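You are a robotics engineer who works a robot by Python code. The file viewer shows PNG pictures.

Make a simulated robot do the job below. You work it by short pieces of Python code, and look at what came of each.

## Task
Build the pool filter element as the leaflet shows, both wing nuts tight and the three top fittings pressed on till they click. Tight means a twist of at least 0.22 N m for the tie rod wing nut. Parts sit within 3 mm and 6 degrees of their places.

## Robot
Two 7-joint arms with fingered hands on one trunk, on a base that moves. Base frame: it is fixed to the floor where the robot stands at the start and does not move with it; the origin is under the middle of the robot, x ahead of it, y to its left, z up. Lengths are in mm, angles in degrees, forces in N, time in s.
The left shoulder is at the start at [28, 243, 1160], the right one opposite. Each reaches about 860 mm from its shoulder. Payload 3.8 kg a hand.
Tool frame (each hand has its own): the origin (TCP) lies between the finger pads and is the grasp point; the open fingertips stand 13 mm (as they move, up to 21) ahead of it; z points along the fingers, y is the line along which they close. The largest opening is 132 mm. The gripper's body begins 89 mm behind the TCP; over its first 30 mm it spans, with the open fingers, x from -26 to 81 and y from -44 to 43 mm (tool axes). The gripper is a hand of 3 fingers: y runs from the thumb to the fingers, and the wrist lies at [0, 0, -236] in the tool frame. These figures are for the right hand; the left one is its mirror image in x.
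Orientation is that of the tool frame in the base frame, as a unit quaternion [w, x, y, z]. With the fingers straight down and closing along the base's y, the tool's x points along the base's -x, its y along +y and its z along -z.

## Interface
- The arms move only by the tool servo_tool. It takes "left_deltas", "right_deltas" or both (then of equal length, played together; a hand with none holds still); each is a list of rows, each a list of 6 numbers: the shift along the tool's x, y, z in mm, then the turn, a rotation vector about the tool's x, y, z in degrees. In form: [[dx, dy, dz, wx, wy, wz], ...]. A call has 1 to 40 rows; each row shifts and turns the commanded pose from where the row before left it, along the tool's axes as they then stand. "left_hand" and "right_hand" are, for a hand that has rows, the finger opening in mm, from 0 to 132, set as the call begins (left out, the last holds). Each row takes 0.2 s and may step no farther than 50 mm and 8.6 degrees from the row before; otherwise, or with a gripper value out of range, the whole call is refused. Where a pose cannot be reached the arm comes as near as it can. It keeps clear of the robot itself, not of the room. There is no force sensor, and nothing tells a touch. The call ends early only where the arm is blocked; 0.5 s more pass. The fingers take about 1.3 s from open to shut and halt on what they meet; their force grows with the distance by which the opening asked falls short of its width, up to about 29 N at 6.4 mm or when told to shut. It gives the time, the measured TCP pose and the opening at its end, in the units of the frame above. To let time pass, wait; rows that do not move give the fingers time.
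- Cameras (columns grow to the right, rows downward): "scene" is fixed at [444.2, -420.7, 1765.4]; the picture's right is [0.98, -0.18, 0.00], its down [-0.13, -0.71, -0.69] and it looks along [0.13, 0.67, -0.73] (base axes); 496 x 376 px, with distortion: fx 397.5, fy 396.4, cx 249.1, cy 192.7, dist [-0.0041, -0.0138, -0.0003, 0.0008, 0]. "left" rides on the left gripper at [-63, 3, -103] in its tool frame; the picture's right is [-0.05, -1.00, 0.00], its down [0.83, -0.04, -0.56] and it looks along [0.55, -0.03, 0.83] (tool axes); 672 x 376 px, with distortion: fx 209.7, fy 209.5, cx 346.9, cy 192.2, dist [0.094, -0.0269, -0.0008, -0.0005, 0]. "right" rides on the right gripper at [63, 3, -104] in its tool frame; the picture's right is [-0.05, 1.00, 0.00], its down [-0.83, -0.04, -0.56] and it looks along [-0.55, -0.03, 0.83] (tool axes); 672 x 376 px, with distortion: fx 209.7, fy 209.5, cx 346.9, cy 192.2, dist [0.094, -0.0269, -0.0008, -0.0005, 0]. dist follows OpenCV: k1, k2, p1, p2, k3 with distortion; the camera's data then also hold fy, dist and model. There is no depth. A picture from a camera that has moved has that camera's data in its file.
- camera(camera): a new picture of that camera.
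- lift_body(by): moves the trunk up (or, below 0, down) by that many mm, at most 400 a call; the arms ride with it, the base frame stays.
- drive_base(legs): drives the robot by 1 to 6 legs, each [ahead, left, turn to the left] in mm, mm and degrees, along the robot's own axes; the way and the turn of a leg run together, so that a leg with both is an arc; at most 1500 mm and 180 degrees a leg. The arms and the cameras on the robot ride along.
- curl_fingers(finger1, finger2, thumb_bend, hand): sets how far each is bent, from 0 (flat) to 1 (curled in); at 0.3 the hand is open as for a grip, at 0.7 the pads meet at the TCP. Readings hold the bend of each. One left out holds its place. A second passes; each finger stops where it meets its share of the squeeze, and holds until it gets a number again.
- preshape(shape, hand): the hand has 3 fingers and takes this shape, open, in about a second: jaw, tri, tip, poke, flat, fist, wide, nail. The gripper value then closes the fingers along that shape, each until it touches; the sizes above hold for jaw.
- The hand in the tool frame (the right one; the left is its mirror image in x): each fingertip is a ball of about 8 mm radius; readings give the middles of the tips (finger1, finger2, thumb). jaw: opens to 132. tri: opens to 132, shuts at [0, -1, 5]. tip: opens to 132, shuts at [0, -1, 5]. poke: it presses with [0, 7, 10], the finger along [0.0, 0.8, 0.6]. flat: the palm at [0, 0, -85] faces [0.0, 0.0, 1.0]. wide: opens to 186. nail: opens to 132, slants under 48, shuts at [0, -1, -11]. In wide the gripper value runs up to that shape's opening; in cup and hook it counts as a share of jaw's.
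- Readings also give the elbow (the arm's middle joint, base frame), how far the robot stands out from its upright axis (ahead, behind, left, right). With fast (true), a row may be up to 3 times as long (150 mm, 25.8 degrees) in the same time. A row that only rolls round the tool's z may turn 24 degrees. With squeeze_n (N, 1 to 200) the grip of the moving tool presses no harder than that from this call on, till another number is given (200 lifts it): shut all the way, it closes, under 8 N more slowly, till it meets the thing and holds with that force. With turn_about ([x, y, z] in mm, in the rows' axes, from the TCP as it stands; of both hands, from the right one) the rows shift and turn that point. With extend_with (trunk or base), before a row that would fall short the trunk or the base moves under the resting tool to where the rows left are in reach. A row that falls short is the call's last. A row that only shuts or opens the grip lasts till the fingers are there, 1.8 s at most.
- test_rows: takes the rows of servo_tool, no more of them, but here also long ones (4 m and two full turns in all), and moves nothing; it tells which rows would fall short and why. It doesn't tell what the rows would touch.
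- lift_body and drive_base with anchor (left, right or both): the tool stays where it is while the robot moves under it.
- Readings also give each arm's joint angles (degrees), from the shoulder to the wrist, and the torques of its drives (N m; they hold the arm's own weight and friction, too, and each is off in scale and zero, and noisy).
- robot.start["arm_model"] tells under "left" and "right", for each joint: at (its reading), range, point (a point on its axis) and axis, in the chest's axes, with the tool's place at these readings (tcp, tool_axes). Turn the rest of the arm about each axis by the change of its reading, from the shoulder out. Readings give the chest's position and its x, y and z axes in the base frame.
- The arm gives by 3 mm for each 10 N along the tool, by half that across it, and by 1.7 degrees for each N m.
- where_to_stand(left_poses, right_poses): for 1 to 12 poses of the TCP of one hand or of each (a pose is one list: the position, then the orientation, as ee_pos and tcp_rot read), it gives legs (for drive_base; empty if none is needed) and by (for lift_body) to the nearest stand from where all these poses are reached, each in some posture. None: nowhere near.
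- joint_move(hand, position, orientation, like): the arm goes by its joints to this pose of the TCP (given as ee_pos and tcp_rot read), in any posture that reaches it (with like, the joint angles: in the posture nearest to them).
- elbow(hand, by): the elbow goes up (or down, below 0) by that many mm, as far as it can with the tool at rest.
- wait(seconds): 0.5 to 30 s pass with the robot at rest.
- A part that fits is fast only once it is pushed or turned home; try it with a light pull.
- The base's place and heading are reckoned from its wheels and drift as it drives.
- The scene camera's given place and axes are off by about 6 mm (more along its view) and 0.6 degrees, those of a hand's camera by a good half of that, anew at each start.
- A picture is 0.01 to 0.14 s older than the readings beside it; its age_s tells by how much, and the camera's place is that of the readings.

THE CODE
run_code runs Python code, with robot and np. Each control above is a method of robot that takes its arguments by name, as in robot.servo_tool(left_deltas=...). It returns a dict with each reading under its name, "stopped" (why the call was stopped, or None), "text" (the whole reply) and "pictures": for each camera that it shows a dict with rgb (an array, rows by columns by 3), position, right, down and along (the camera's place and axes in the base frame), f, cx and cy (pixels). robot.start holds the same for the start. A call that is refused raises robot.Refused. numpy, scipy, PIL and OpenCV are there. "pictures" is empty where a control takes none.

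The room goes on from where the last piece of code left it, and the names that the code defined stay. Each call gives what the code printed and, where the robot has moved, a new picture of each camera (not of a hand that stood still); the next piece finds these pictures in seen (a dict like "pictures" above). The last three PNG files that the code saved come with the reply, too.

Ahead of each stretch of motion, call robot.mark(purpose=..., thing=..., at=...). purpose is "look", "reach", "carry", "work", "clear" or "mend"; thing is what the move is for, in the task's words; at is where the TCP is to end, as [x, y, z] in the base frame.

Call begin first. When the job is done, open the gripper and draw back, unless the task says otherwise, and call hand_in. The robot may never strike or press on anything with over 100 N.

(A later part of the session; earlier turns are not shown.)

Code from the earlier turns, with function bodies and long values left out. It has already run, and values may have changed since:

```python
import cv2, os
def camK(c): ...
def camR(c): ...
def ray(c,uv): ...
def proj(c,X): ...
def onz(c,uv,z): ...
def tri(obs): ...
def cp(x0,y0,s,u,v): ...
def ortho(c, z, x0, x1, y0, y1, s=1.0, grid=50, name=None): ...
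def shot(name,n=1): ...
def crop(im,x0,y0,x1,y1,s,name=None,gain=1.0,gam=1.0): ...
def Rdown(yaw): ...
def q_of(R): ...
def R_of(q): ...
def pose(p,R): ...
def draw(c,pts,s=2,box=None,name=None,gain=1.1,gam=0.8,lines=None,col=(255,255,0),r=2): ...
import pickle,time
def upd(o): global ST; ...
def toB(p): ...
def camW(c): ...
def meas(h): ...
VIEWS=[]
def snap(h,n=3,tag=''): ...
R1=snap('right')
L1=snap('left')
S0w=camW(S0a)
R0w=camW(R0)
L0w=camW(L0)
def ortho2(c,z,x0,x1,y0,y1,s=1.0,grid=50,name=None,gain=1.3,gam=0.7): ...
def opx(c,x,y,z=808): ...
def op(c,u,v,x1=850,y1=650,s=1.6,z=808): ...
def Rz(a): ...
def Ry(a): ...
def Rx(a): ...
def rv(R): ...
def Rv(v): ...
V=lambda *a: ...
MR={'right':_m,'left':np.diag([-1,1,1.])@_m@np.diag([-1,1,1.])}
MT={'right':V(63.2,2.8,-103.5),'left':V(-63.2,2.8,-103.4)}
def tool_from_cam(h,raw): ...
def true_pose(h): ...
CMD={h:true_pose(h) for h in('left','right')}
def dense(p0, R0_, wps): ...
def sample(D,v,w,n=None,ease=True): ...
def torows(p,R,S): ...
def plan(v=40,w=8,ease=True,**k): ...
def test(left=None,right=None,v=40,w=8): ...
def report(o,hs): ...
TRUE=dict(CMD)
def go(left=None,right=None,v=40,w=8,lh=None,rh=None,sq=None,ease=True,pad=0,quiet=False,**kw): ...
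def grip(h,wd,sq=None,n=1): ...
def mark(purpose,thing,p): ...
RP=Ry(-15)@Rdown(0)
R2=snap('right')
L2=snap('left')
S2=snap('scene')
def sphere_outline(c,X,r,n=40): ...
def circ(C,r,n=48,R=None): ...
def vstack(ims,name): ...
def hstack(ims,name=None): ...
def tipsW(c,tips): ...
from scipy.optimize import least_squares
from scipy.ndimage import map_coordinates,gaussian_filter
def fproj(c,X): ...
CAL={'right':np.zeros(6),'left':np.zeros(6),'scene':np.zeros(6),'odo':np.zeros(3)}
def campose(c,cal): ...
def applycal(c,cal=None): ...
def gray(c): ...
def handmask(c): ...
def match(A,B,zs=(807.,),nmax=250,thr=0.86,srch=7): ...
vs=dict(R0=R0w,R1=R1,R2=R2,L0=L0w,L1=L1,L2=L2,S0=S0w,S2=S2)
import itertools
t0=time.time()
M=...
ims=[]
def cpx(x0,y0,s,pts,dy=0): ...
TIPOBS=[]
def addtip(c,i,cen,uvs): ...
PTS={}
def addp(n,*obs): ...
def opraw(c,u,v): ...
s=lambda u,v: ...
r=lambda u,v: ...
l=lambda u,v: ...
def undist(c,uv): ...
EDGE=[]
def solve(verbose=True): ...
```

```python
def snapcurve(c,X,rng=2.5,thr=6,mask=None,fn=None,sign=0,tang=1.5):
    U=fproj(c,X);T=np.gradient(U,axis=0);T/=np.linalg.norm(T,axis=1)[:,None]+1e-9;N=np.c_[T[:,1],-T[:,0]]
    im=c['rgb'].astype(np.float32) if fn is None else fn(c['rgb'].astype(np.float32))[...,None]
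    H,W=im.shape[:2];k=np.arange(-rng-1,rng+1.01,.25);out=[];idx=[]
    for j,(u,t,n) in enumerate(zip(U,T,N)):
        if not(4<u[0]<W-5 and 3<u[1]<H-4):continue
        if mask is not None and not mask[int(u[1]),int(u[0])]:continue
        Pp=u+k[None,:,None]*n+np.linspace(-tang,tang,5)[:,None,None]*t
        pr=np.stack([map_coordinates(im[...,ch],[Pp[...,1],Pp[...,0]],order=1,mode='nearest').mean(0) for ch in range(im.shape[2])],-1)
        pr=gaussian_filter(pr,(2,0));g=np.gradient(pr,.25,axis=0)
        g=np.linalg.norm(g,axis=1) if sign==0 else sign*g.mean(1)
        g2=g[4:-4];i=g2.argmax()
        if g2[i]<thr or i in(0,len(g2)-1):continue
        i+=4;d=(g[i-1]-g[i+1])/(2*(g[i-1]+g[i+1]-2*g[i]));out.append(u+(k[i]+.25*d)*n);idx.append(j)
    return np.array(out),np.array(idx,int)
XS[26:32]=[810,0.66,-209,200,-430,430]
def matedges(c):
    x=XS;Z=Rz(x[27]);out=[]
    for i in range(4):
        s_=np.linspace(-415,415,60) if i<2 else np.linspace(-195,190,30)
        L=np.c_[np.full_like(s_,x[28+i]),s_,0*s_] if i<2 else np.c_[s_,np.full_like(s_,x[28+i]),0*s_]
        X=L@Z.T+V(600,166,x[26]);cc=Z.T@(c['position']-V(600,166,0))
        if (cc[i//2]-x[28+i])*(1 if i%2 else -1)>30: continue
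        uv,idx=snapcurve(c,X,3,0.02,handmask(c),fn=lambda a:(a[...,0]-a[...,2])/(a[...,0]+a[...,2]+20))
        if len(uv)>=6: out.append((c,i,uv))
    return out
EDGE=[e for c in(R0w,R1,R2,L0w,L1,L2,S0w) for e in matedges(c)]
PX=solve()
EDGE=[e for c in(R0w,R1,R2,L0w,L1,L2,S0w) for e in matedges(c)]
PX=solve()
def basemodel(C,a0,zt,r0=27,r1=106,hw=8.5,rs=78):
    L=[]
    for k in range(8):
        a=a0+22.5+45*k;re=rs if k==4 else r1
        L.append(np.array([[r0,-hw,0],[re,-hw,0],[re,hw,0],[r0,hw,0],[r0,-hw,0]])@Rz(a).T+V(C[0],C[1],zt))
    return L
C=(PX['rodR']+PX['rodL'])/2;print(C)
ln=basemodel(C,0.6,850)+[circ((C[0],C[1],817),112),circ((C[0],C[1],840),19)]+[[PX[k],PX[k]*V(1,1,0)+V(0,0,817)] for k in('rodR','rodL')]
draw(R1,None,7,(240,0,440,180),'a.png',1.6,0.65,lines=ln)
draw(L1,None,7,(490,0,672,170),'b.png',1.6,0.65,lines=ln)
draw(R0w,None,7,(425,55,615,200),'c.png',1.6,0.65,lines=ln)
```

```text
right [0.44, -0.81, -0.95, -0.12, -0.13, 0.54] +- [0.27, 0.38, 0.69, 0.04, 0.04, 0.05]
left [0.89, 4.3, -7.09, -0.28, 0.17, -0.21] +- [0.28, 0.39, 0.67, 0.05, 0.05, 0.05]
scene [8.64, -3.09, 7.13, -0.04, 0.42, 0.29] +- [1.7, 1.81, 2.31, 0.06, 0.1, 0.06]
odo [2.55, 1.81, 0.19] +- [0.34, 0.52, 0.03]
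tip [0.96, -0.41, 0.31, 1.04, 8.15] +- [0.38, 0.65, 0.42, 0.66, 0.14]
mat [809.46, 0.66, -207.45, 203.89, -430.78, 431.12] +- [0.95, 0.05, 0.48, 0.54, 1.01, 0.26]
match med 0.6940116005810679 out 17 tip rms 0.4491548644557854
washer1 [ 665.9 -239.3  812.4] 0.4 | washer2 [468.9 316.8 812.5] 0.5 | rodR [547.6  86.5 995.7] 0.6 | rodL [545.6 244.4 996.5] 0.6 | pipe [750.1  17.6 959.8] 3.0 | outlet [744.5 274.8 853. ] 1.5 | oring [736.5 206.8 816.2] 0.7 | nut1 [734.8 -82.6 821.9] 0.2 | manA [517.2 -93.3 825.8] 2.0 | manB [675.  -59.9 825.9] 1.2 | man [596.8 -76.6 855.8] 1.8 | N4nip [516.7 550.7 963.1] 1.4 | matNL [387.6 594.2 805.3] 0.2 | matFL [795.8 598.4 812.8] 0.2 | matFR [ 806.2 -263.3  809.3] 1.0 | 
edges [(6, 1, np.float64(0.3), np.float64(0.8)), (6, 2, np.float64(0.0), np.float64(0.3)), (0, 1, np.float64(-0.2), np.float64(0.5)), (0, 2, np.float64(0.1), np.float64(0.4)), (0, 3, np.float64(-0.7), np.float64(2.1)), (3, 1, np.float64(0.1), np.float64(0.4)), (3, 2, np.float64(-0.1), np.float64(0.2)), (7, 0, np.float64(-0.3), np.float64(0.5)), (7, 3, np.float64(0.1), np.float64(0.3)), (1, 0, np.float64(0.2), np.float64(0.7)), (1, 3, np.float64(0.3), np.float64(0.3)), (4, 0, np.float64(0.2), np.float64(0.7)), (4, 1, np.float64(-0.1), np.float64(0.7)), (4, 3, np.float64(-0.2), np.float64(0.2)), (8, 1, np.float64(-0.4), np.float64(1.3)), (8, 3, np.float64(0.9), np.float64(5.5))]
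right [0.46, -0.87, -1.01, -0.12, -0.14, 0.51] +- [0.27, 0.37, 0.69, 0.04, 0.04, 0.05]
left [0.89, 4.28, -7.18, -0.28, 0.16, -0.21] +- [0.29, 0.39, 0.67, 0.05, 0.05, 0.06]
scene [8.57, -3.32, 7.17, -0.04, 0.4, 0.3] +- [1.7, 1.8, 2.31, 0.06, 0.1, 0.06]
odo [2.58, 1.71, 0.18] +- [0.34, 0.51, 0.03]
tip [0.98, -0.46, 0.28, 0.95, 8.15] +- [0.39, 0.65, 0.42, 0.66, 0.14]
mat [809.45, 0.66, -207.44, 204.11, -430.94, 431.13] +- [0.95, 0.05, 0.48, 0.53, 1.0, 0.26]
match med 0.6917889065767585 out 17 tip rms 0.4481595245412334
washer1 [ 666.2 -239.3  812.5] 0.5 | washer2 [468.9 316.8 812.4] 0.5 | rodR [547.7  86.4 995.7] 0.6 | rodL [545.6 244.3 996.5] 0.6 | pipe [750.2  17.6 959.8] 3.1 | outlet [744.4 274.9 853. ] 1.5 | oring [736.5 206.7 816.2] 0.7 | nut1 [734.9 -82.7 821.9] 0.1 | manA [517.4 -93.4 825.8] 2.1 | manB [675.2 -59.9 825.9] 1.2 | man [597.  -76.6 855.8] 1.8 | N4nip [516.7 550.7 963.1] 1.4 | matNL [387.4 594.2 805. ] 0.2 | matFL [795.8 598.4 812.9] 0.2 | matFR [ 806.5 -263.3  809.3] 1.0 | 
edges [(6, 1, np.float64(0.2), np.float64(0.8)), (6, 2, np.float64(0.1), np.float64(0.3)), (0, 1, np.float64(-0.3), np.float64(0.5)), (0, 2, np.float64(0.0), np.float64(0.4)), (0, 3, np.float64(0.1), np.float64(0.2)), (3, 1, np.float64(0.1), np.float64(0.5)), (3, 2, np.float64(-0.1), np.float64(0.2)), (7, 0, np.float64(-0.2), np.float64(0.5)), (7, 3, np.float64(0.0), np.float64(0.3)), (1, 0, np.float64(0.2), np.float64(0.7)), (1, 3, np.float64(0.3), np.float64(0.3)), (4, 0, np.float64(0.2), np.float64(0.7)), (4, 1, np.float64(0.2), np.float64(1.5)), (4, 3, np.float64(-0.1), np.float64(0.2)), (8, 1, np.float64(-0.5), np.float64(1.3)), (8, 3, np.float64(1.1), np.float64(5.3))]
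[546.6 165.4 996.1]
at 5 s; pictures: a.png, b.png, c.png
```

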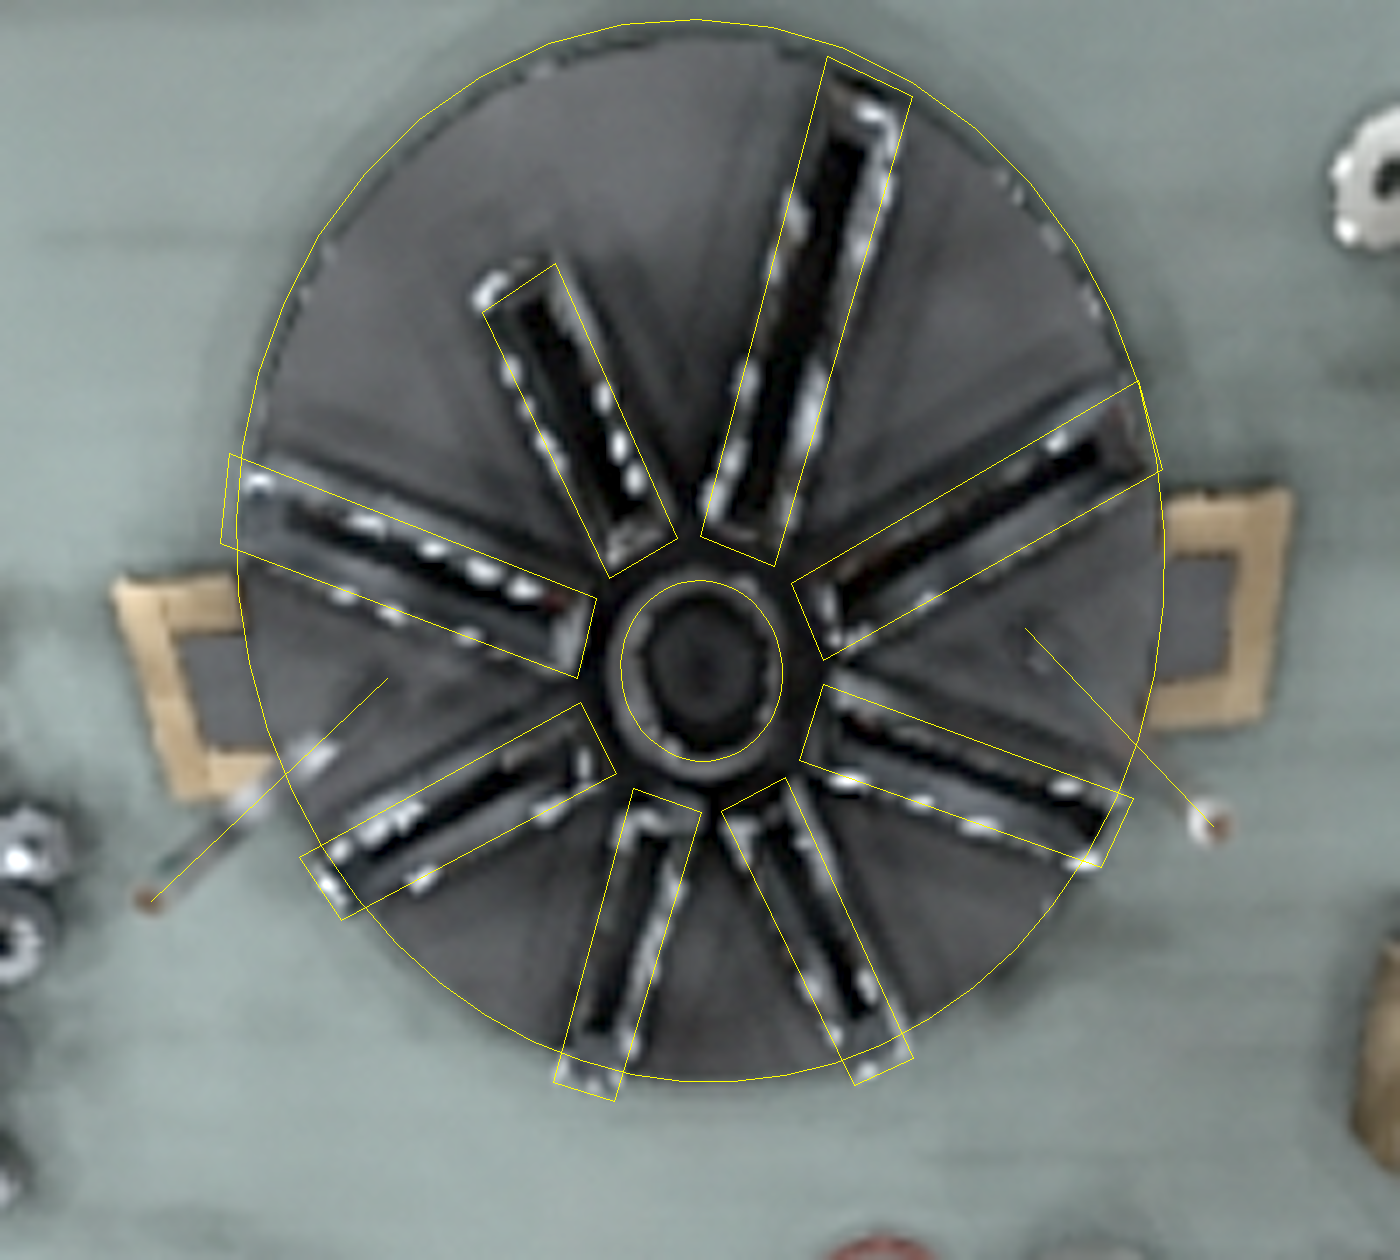

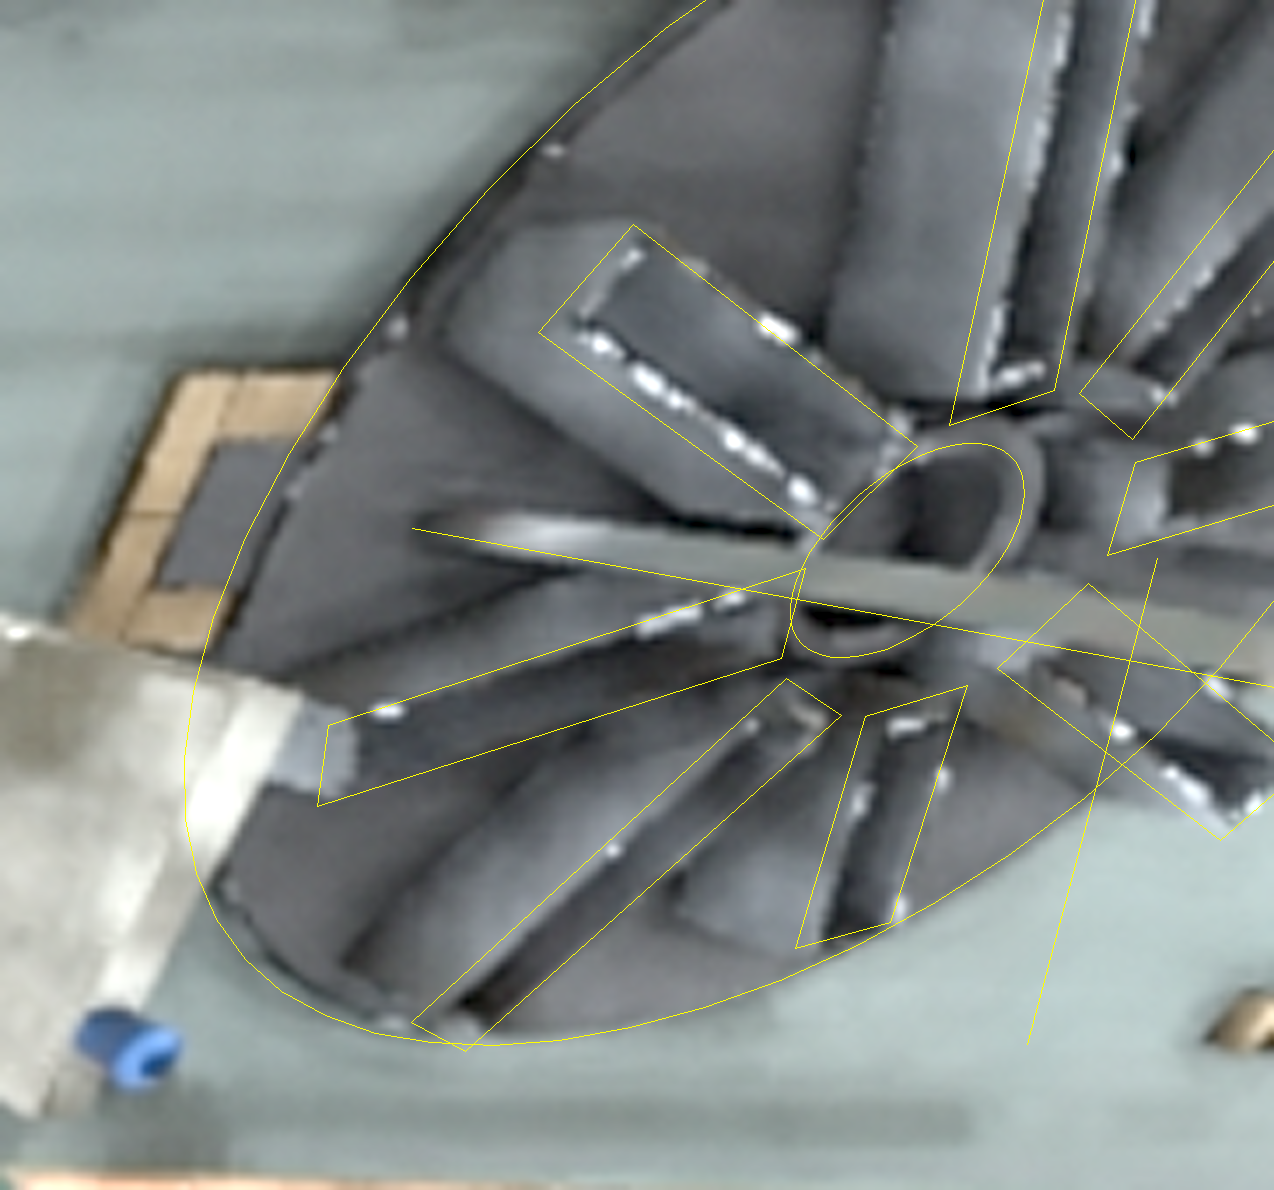

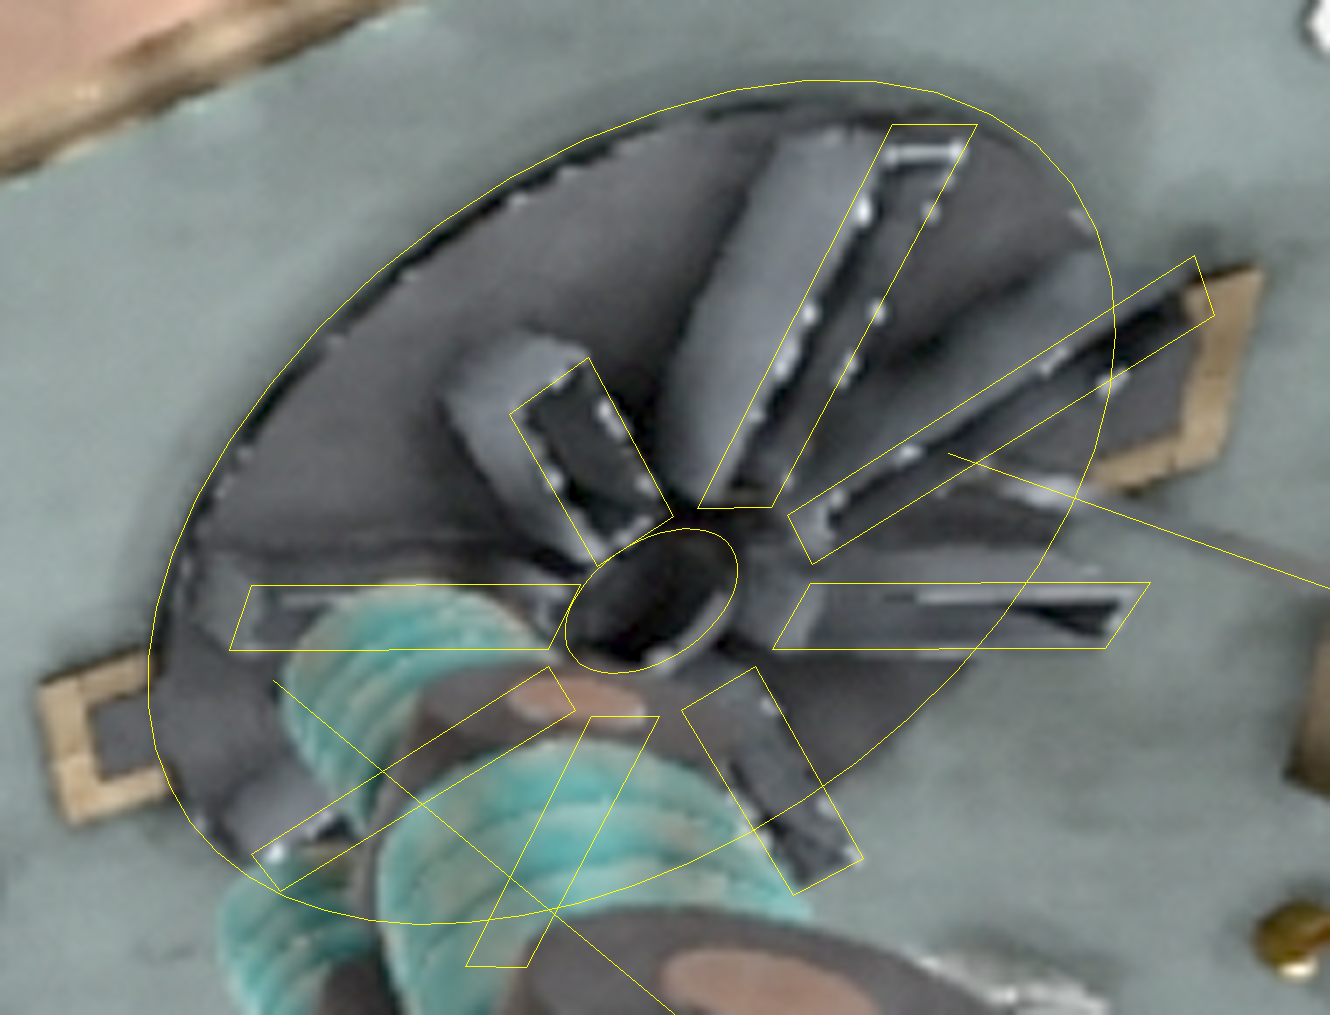

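```python
C=V(548,165.5,0)
def rods(C,a0=0.66,r=79,zt=996): return [np.array([C*V(1,1,0)+Rz(a0)@V(0,sg*r,0)+V(0,0,z) for z in(817,zt)]) for sg in(1,-1)]
ln=basemodel(C,0.66,851,29,104,8,79)+[circ((C[0],C[1],817),110),circ((C[0],C[1],846),20)]+rods(C)
hstack([draw(L2,None,7,(295,195,400,330),None,1.6,0.65,lines=ln),crop(L2['rgb'],295,195,400,330,7,None,1.6,.65)],'a.png')
hstack([draw(S2,None,8,(170,160,260,260),None,1.4,0.65,lines=ln),crop(S2['rgb'],170,160,260,260,8,None,1.4,.65)],'b.png')
hstack([crop(R1['rgb'],250,80,310,140,12,None,1.6,.65),crop(R1['rgb'],370,70,430,130,12,None,1.6,.65)],'c.png')
```

```text
at 5 s; pictures: a.png, b.png, c.png
```

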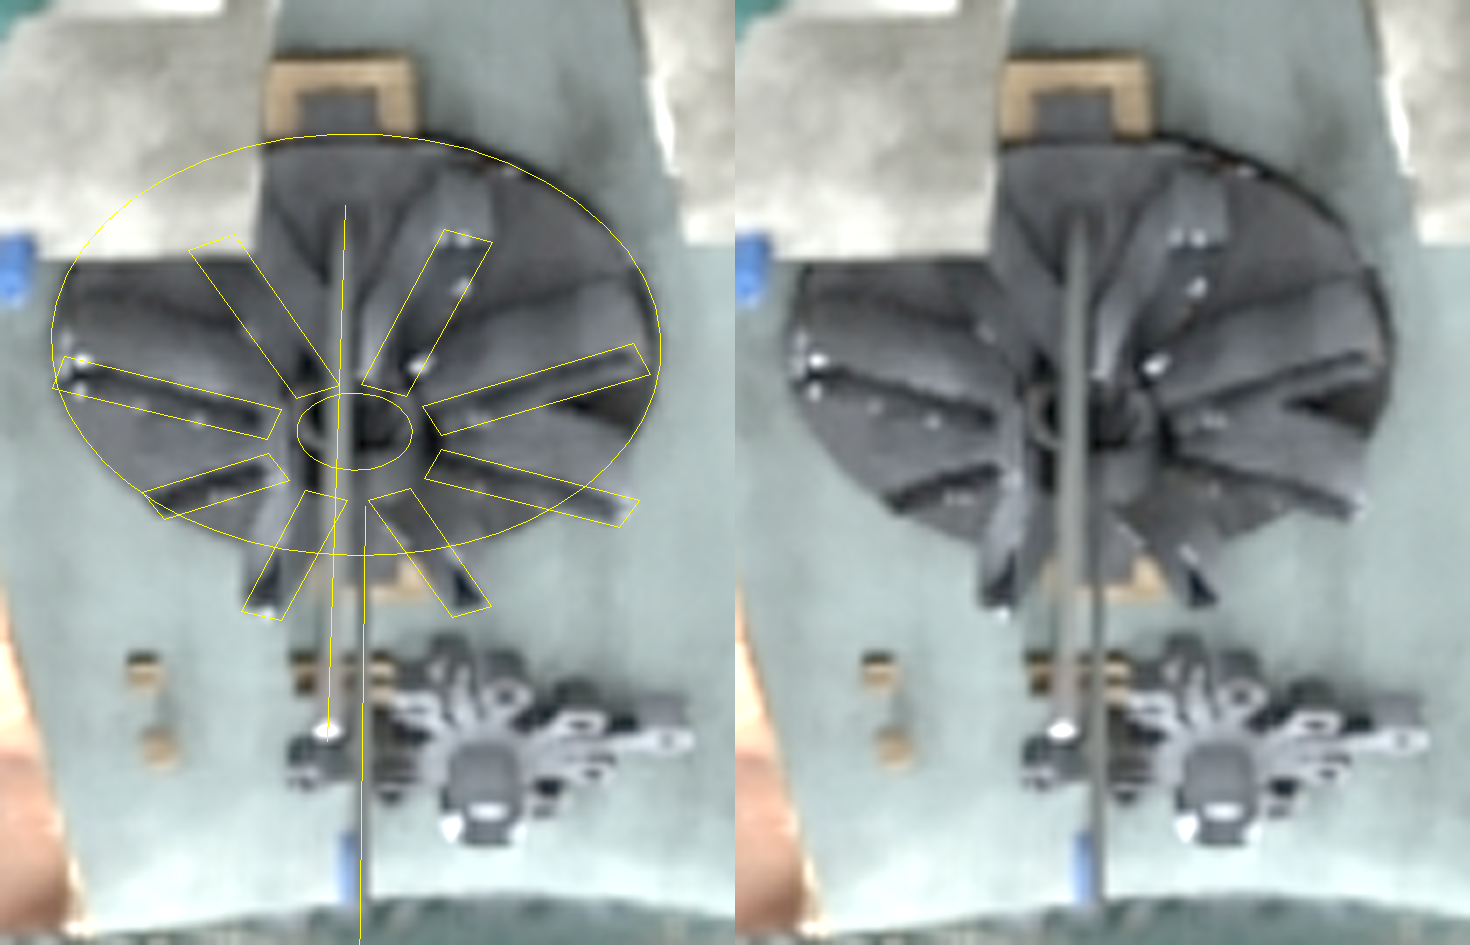

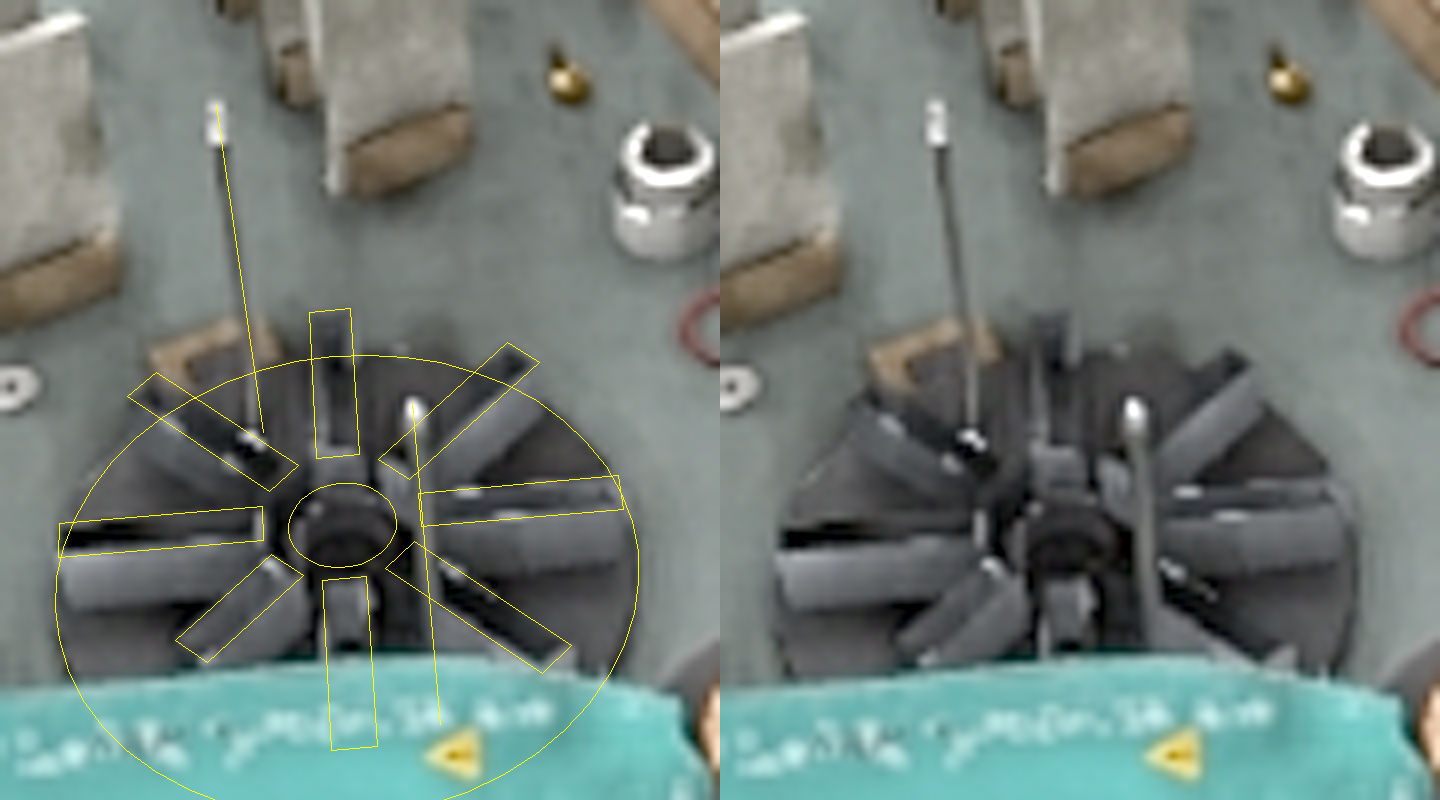

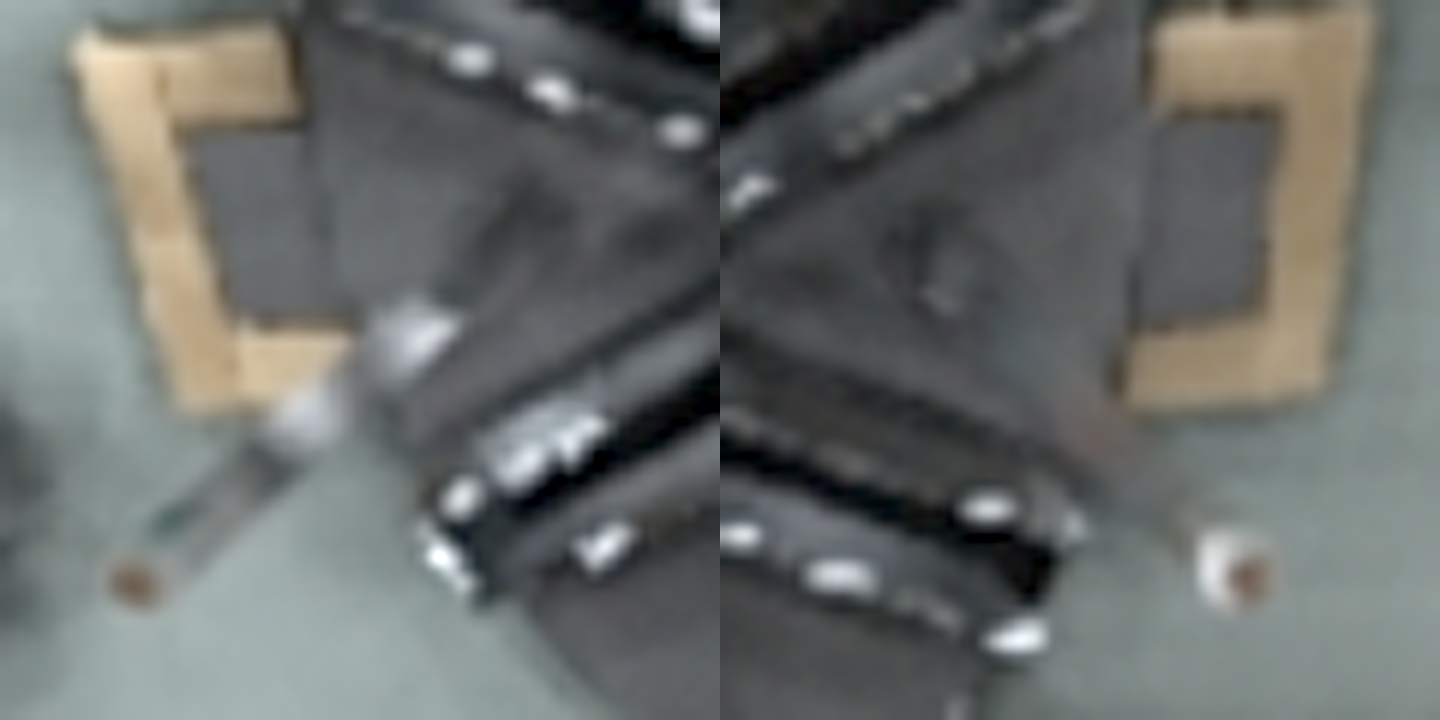

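```python
def cyl_sil(c,A,B,r,n=25):
    A=np.array(A,float);B=np.array(B,float);ax=(B-A)/np.linalg.norm(B-A)
    d=c['position']-A;d-=ax*(d@ax);D=np.linalg.norm(d);d/=D;e=np.cross(ax,d);co=min(r/D,1);si=np.sqrt(1-co*co)
    return [A+np.linspace(0,1,n)[:,None]*(B-A)+r*(co*d+sg*si*e) for sg in(1,-1)]
def fitcurves(model,x0,prior,iters=(3,2,1.5),thr=4,verbose=True):
    # model(x)-> list of (view, X[n,3], opts)
    x=np.array(x0,float);x00=x.copy();prior=np.array(prior,float)
    for rng in iters:
        obs=[]
        for k,(c,X,op_) in enumerate(model(x)):
            op_=dict(op_);th=op_.pop('thr',thr);keep=op_.pop('keep',None)
            uv,idx=snapcurve(c,X,rng,th,**op_)
            if keep is not None and len(idx): m=keep[idx];uv,idx=uv[m],idx[m]
            if len(idx):
                U=fproj(c,X);T=np.gradient(U,axis=0);T/=np.linalg.norm(T,axis=1)[:,None]+1e-9
                obs.append((k,uv,idx,np.c_[T[:,1],-T[:,0]][idx]))
        def f(x,full=False):
            m=model(x);r=[((fproj(m[k][0],m[k][1][idx])-uv)*N).sum(1) for k,uv,idx,N in obs]
            if full:return r
            r=np.concatenate(r)/0.5;r=r/(1+(r/1.5)**2)**.35
            return np.r_[r*.7,(x-x00)/prior]
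        so=least_squares(f,x,x_scale=np.minimum(prior,1));x=so.x
    sd=np.sqrt(np.diag(np.linalg.inv(so.jac.T@so.jac)))
    if verbose: print(np.round(x,2).tolist(),'+-',np.round(sd,2).tolist(),[(k,len(r),round(float(np.median(r)),2),round(float(np.median(abs(r))),2)) for (k,*_),r in zip(obs,f(x,True))])
    return x
def m_pipe(x):
    T=V(*x[:3]);B=V(x[5],x[6],825);out=[(R2,circ(T,x[3]),{}),(R2,circ(T,x[4]),{}),(R1,circ(T,x[4]),{})]
    for c in (R2,R1,R0w,S0w): out+=[(c,L,{}) for L in cyl_sil(c,B,T-(T-B)*(.12 if c is not R0w else .4),x[3])]
    return out
xp=fitcurves(m_pipe,[750.2,17.6,960,15,12,750.2,17.6],[3,3,4,2,2,3,3])
def m_plate(x):
    out=[]
    for c in (R1,R0w,L0w,L1,L2):
        Xt=circ((x[0],x[1],x[2]),x[3],120);Xb=circ((x[0],x[1],809.5),x[3],120)
        nrm=Xt-V(x[0],x[1],x[2]);face=((c['position']-Xt)[:,:2]*nrm[:,:2]).sum(1)>0
        out+=[(c,Xt,dict(keep=~face,mask=handmask(c))),(c,Xb,dict(keep=face,mask=handmask(c)))]
    return out
xb=fitcurves(m_plate,[548,165.5,817,110],[3,3,3,3])
hstack([draw(R2,None,7,(310,40,390,185),None,1.6,.7,lines=[m[1] for m in m_pipe(xp) if m[0] is R2]),draw(R1,None,6,(265,0,415,165),None,1.6,.65,lines=[circ((xb[0],xb[1],xb[2]),xb[3]),circ((xb[0],xb[1],840),21),circ((xb[0],xb[1],840),16)])],'a.png')
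```

```text
[749.84, 17.13, 961.32, 15.98, 12.64, 748.92, 17.07] +- [0.37, 0.09, 0.44, 0.08, 0.1, 0.48, 0.16] [(0, 47, -0.24, 0.39), (1, 48, 0.1, 0.14), (2, 46, -0.41, 0.41), (3, 25, 0.05, 0.1), (4, 25, 0.08, 0.12), (5, 25, 0.24, 0.25), (6, 25, -0.15, 0.25), (7, 25, -0.13, 0.15), (8, 25, -0.27, 0.27), (9, 25, 0.15, 0.15), (10, 25, 0.02, 0.13)]
[547.71, 165.37, 820.97, 109.63] +- [0.16, 0.17, 0.33, 0.16] [(0, 85, 0.14, 0.77), (2, 28, 0.22, 0.57), (3, 29, -0.18, 0.34), (4, 31, -0.33, 0.87), (6, 27, 0.15, 0.43), (7, 23, -0.14, 0.47), (8, 50, -0.26, 0.29), (9, 33, -0.13, 0.63)]
at 5 s; pictures: a.png
```

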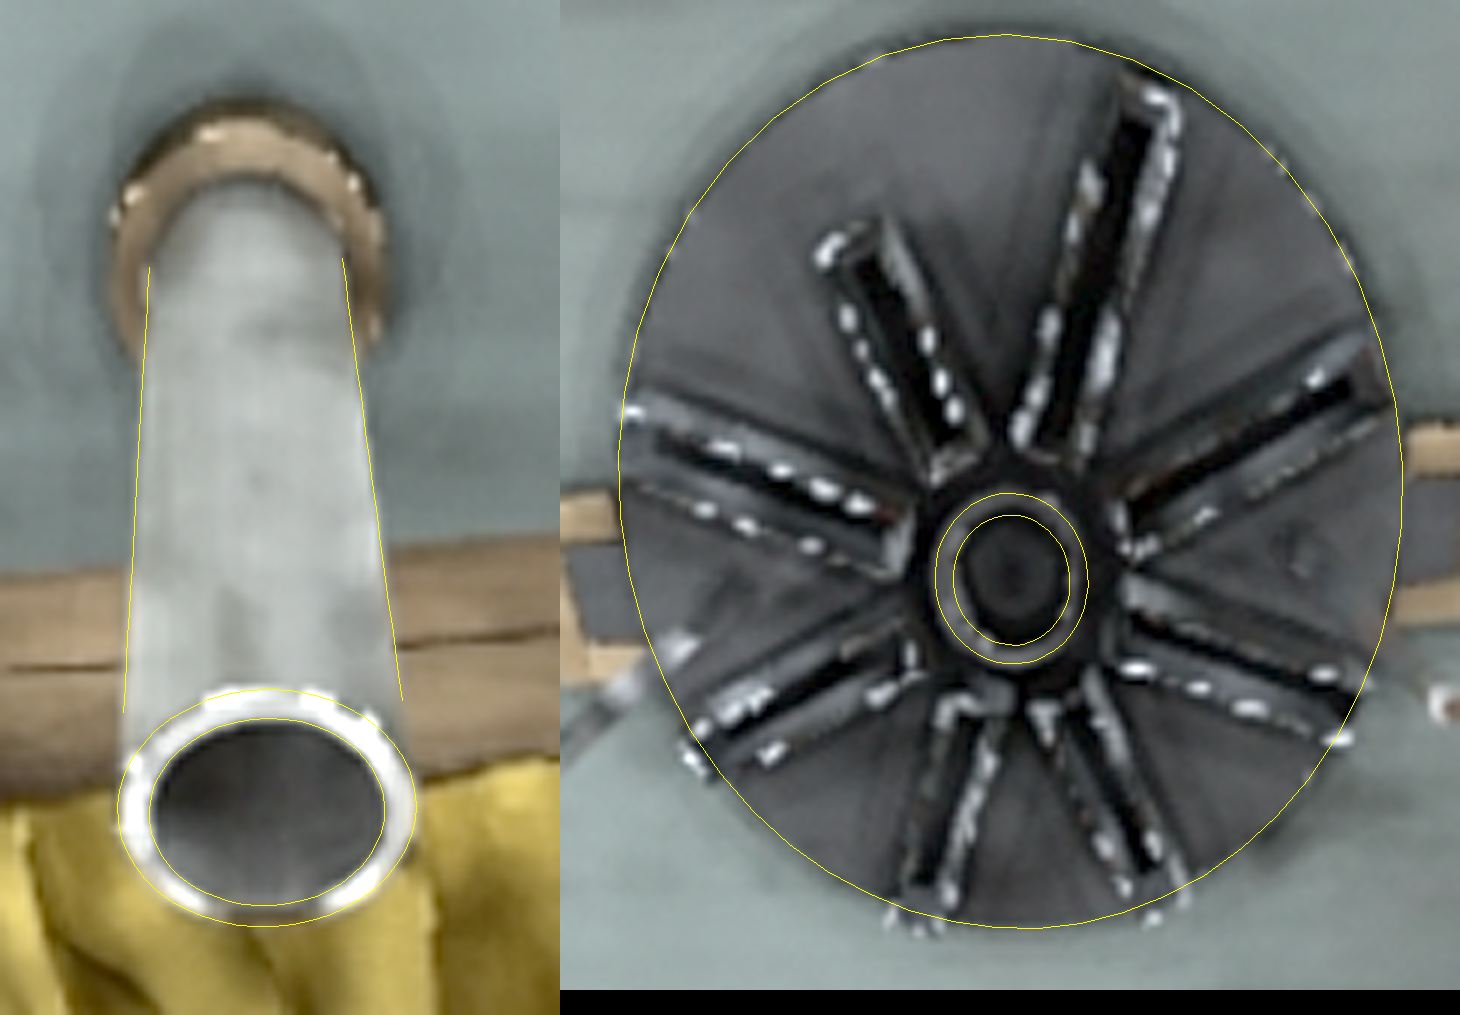

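```python
def bias(h): return TRUE[h][0]-CMD[h][0]
def rbias(h): return TRUE[h][1]@CMD[h][1].T
G=V(748.2,17.1,941)
o=go(right=[(G-bias('right'),RP)],v=25)
R3=applycal(snap('right'))
```

```text
right t=6.6 at [748.1  17.6 941.7] err [ 0.9 -1.3  1.2] rot [0.12, 0.07, 0.08] read- [ 0.5 -0.3 -0.2] w 70.6 tips [[11.8, 43.4, 4.5], [-12.2, 43.1, 5.5], [0.0, -45.2, 4.1]]
    j [91.4, 51.2, -70.0, 91.6, 76.8, -82.0, -29.1] tq [14.75, 6.42, 7.25, -0.26, -0.21, 0.0, 0.07] chest [ 177.7  156.8 1164.6]
at 7 s; pictures: scene, right
```

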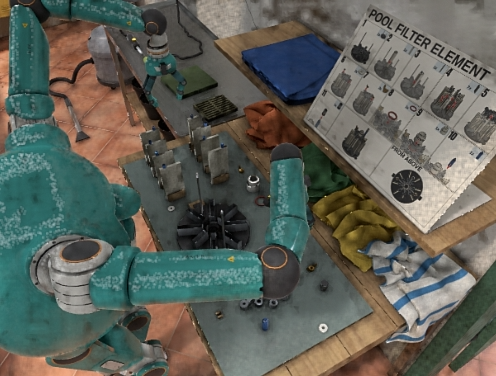

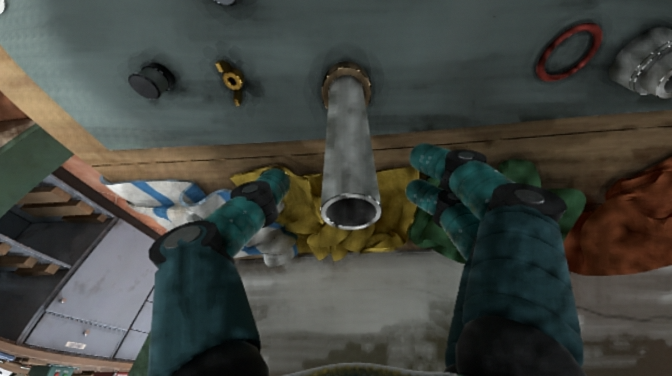

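```python
def m_pipe(x):
    T=V(*x[:3]);B=V(x[5],x[6],825);out=[(R2,circ(T,x[4]),{}),(R3,circ(T,x[4]),{})]
    for c in (R2,R3): out+=[(c,L,{}) for L in cyl_sil(c,B,T-(T-B)*.12,x[3])]
    return out
xp2=fitcurves(m_pipe,xp,[3,3,4,2,2,3,3])
if np.linalg.norm(xp2[:2]-xp[:2])<1.5:
    o=grip('right',0,sq=22);R4=applycal(snap('right'))
```

```text
[749.73, 17.26, 961.84, 16.11, 12.88, 749.43, 16.84] +- [0.37, 0.07, 0.32, 0.14, 0.08, 1.34, 0.13] [(0, 48, -0.08, 0.14), (1, 48, 0.1, 0.25), (2, 25, -0.07, 0.21), (3, 25, 0.06, 0.09), (4, 25, -0.01, 0.1), (5, 25, -0.05, 0.13)]
right t=8.9 at [748.1  17.5 941.5] err [ 0.9 -1.4  1. ] rot [0.12, 0.08, 0.06] read- [ 0.4 -0.2 -0.2] w 25.2 tips [[11.9, 20.5, 4.1], [-12.3, 20.1, 4.7], [-0.1, -20.2, 2.5]]
    j [91.4, 51.2, -70.0, 91.7, 76.7, -82.0, -29.1] tq [15.31, 5.81, 7.74, -0.71, -0.23, -0.01, -0.03] chest [ 177.9  156.9 1164.6]
at 9 s; pictures: scene, right
```

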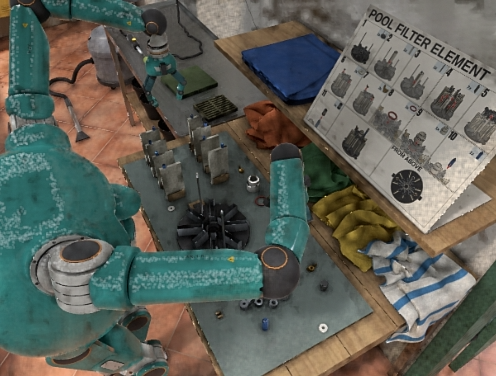

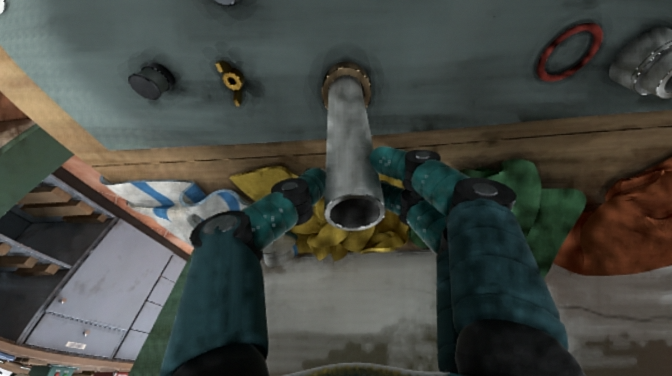

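```python
C=V(547.7,165.4,0)
mark('carry','standpipe',(546.5,163,951))
p=CMD['right'][0]
o=go(right=[(p+V(0,0,45),RP,12),(V(640,125,1020),RP,50),(V(546,164,1015),RP,15),(V(546,164,995),RP)],v=35)
R5=applycal(snap('right'));L5=applycal(snap('left'));S5=applycal(snap('scene'))
```

```text
right t=11.6 at [547.3 162.4 995. ] err [ 1.3 -1.6  0. ] rot [0.1, 0.1, 0.01] read- [-0.9  0.7 -0.3] w 25.2 tips [[11.9, 20.5, 4.1], [-12.3, 20.1, 4.7], [-0.1, -20.2, 2.5]]
    j [103.0, 36.3, -69.0, 120.4, 82.4, -95.8, 15.4] tq [12.67, 4.55, 7.18, -1.57, -0.16, -0.12, -0.01] chest [ 177.5  156.8 1165.1]
at 12 s; pictures: scene, right
```

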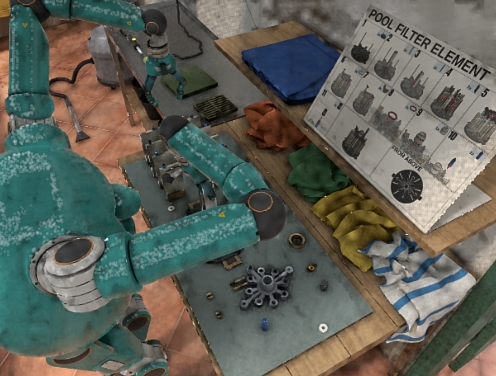

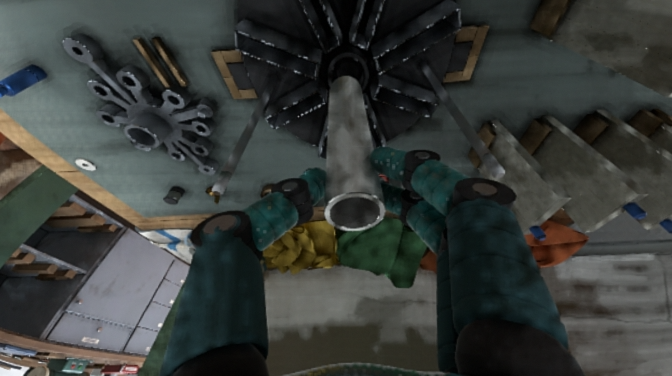

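```python
def m_pipe(x):
    T=V(*x[:3]);ax=V(x[3],x[4],-152);ax*=152/np.linalg.norm(ax);B=T+ax
    Rr=Rv(np.degrees(np.cross(V(0,0,-1),ax/152)))
    out=[(R5,circ(T,12.8,48,Rr),{})]+[(R5,L,{}) for L in cyl_sil(R5,B-ax*.03,T+ax*.12,16.05)]
    Xb=circ(B,16,60,Rr);out.append((R5,Xb,dict(keep=(Xb[:,0]<B[0]-7))))
    out+=[(L5,L,{}) for L in cyl_sil(L5,B-ax*.03,T+ax*.35,16.05)]
    return out
xq=fitcurves(m_pipe,[549,165,1015,0,-2],[3,3,1,4,4])
ln=[m[1] for m in m_pipe(xq) if m[0] is R5];base=basemodel(C,0.66,851,29,104,8,79)+[circ((C[0],C[1],820),109.6),circ((C[0],C[1],840),21),circ((C[0],C[1],840),17)]+rods(C)
draw(R5,None,6,(230,0,480,235),'a.png',1.8,.6,lines=ln+base)
crop(R5['rgb'],230,0,480,160,6,'b.png',1.9,.55)
hstack([draw(L5,None,7,(295,195,400,330),None,1.6,0.65,lines=base+[m[1] for m in m_pipe(xq) if m[0] is L5]),crop(L5['rgb'],295,195,400,330,7,None,1.6,.65)],'c.png')
```

```text
[546.83, 164.05, 1017.13, 6.84, -3.06] +- [0.29, 0.08, 0.23, 0.3, 0.19] [(0, 48, -0.05, 0.14), (1, 25, 0.07, 0.19), (2, 23, -0.11, 0.15), (3, 19, -0.26, 0.26), (4, 16, 0.81, 0.81), (5, 25, 0.27, 0.27)]
at 12 s; pictures: a.png, b.png, c.png
```

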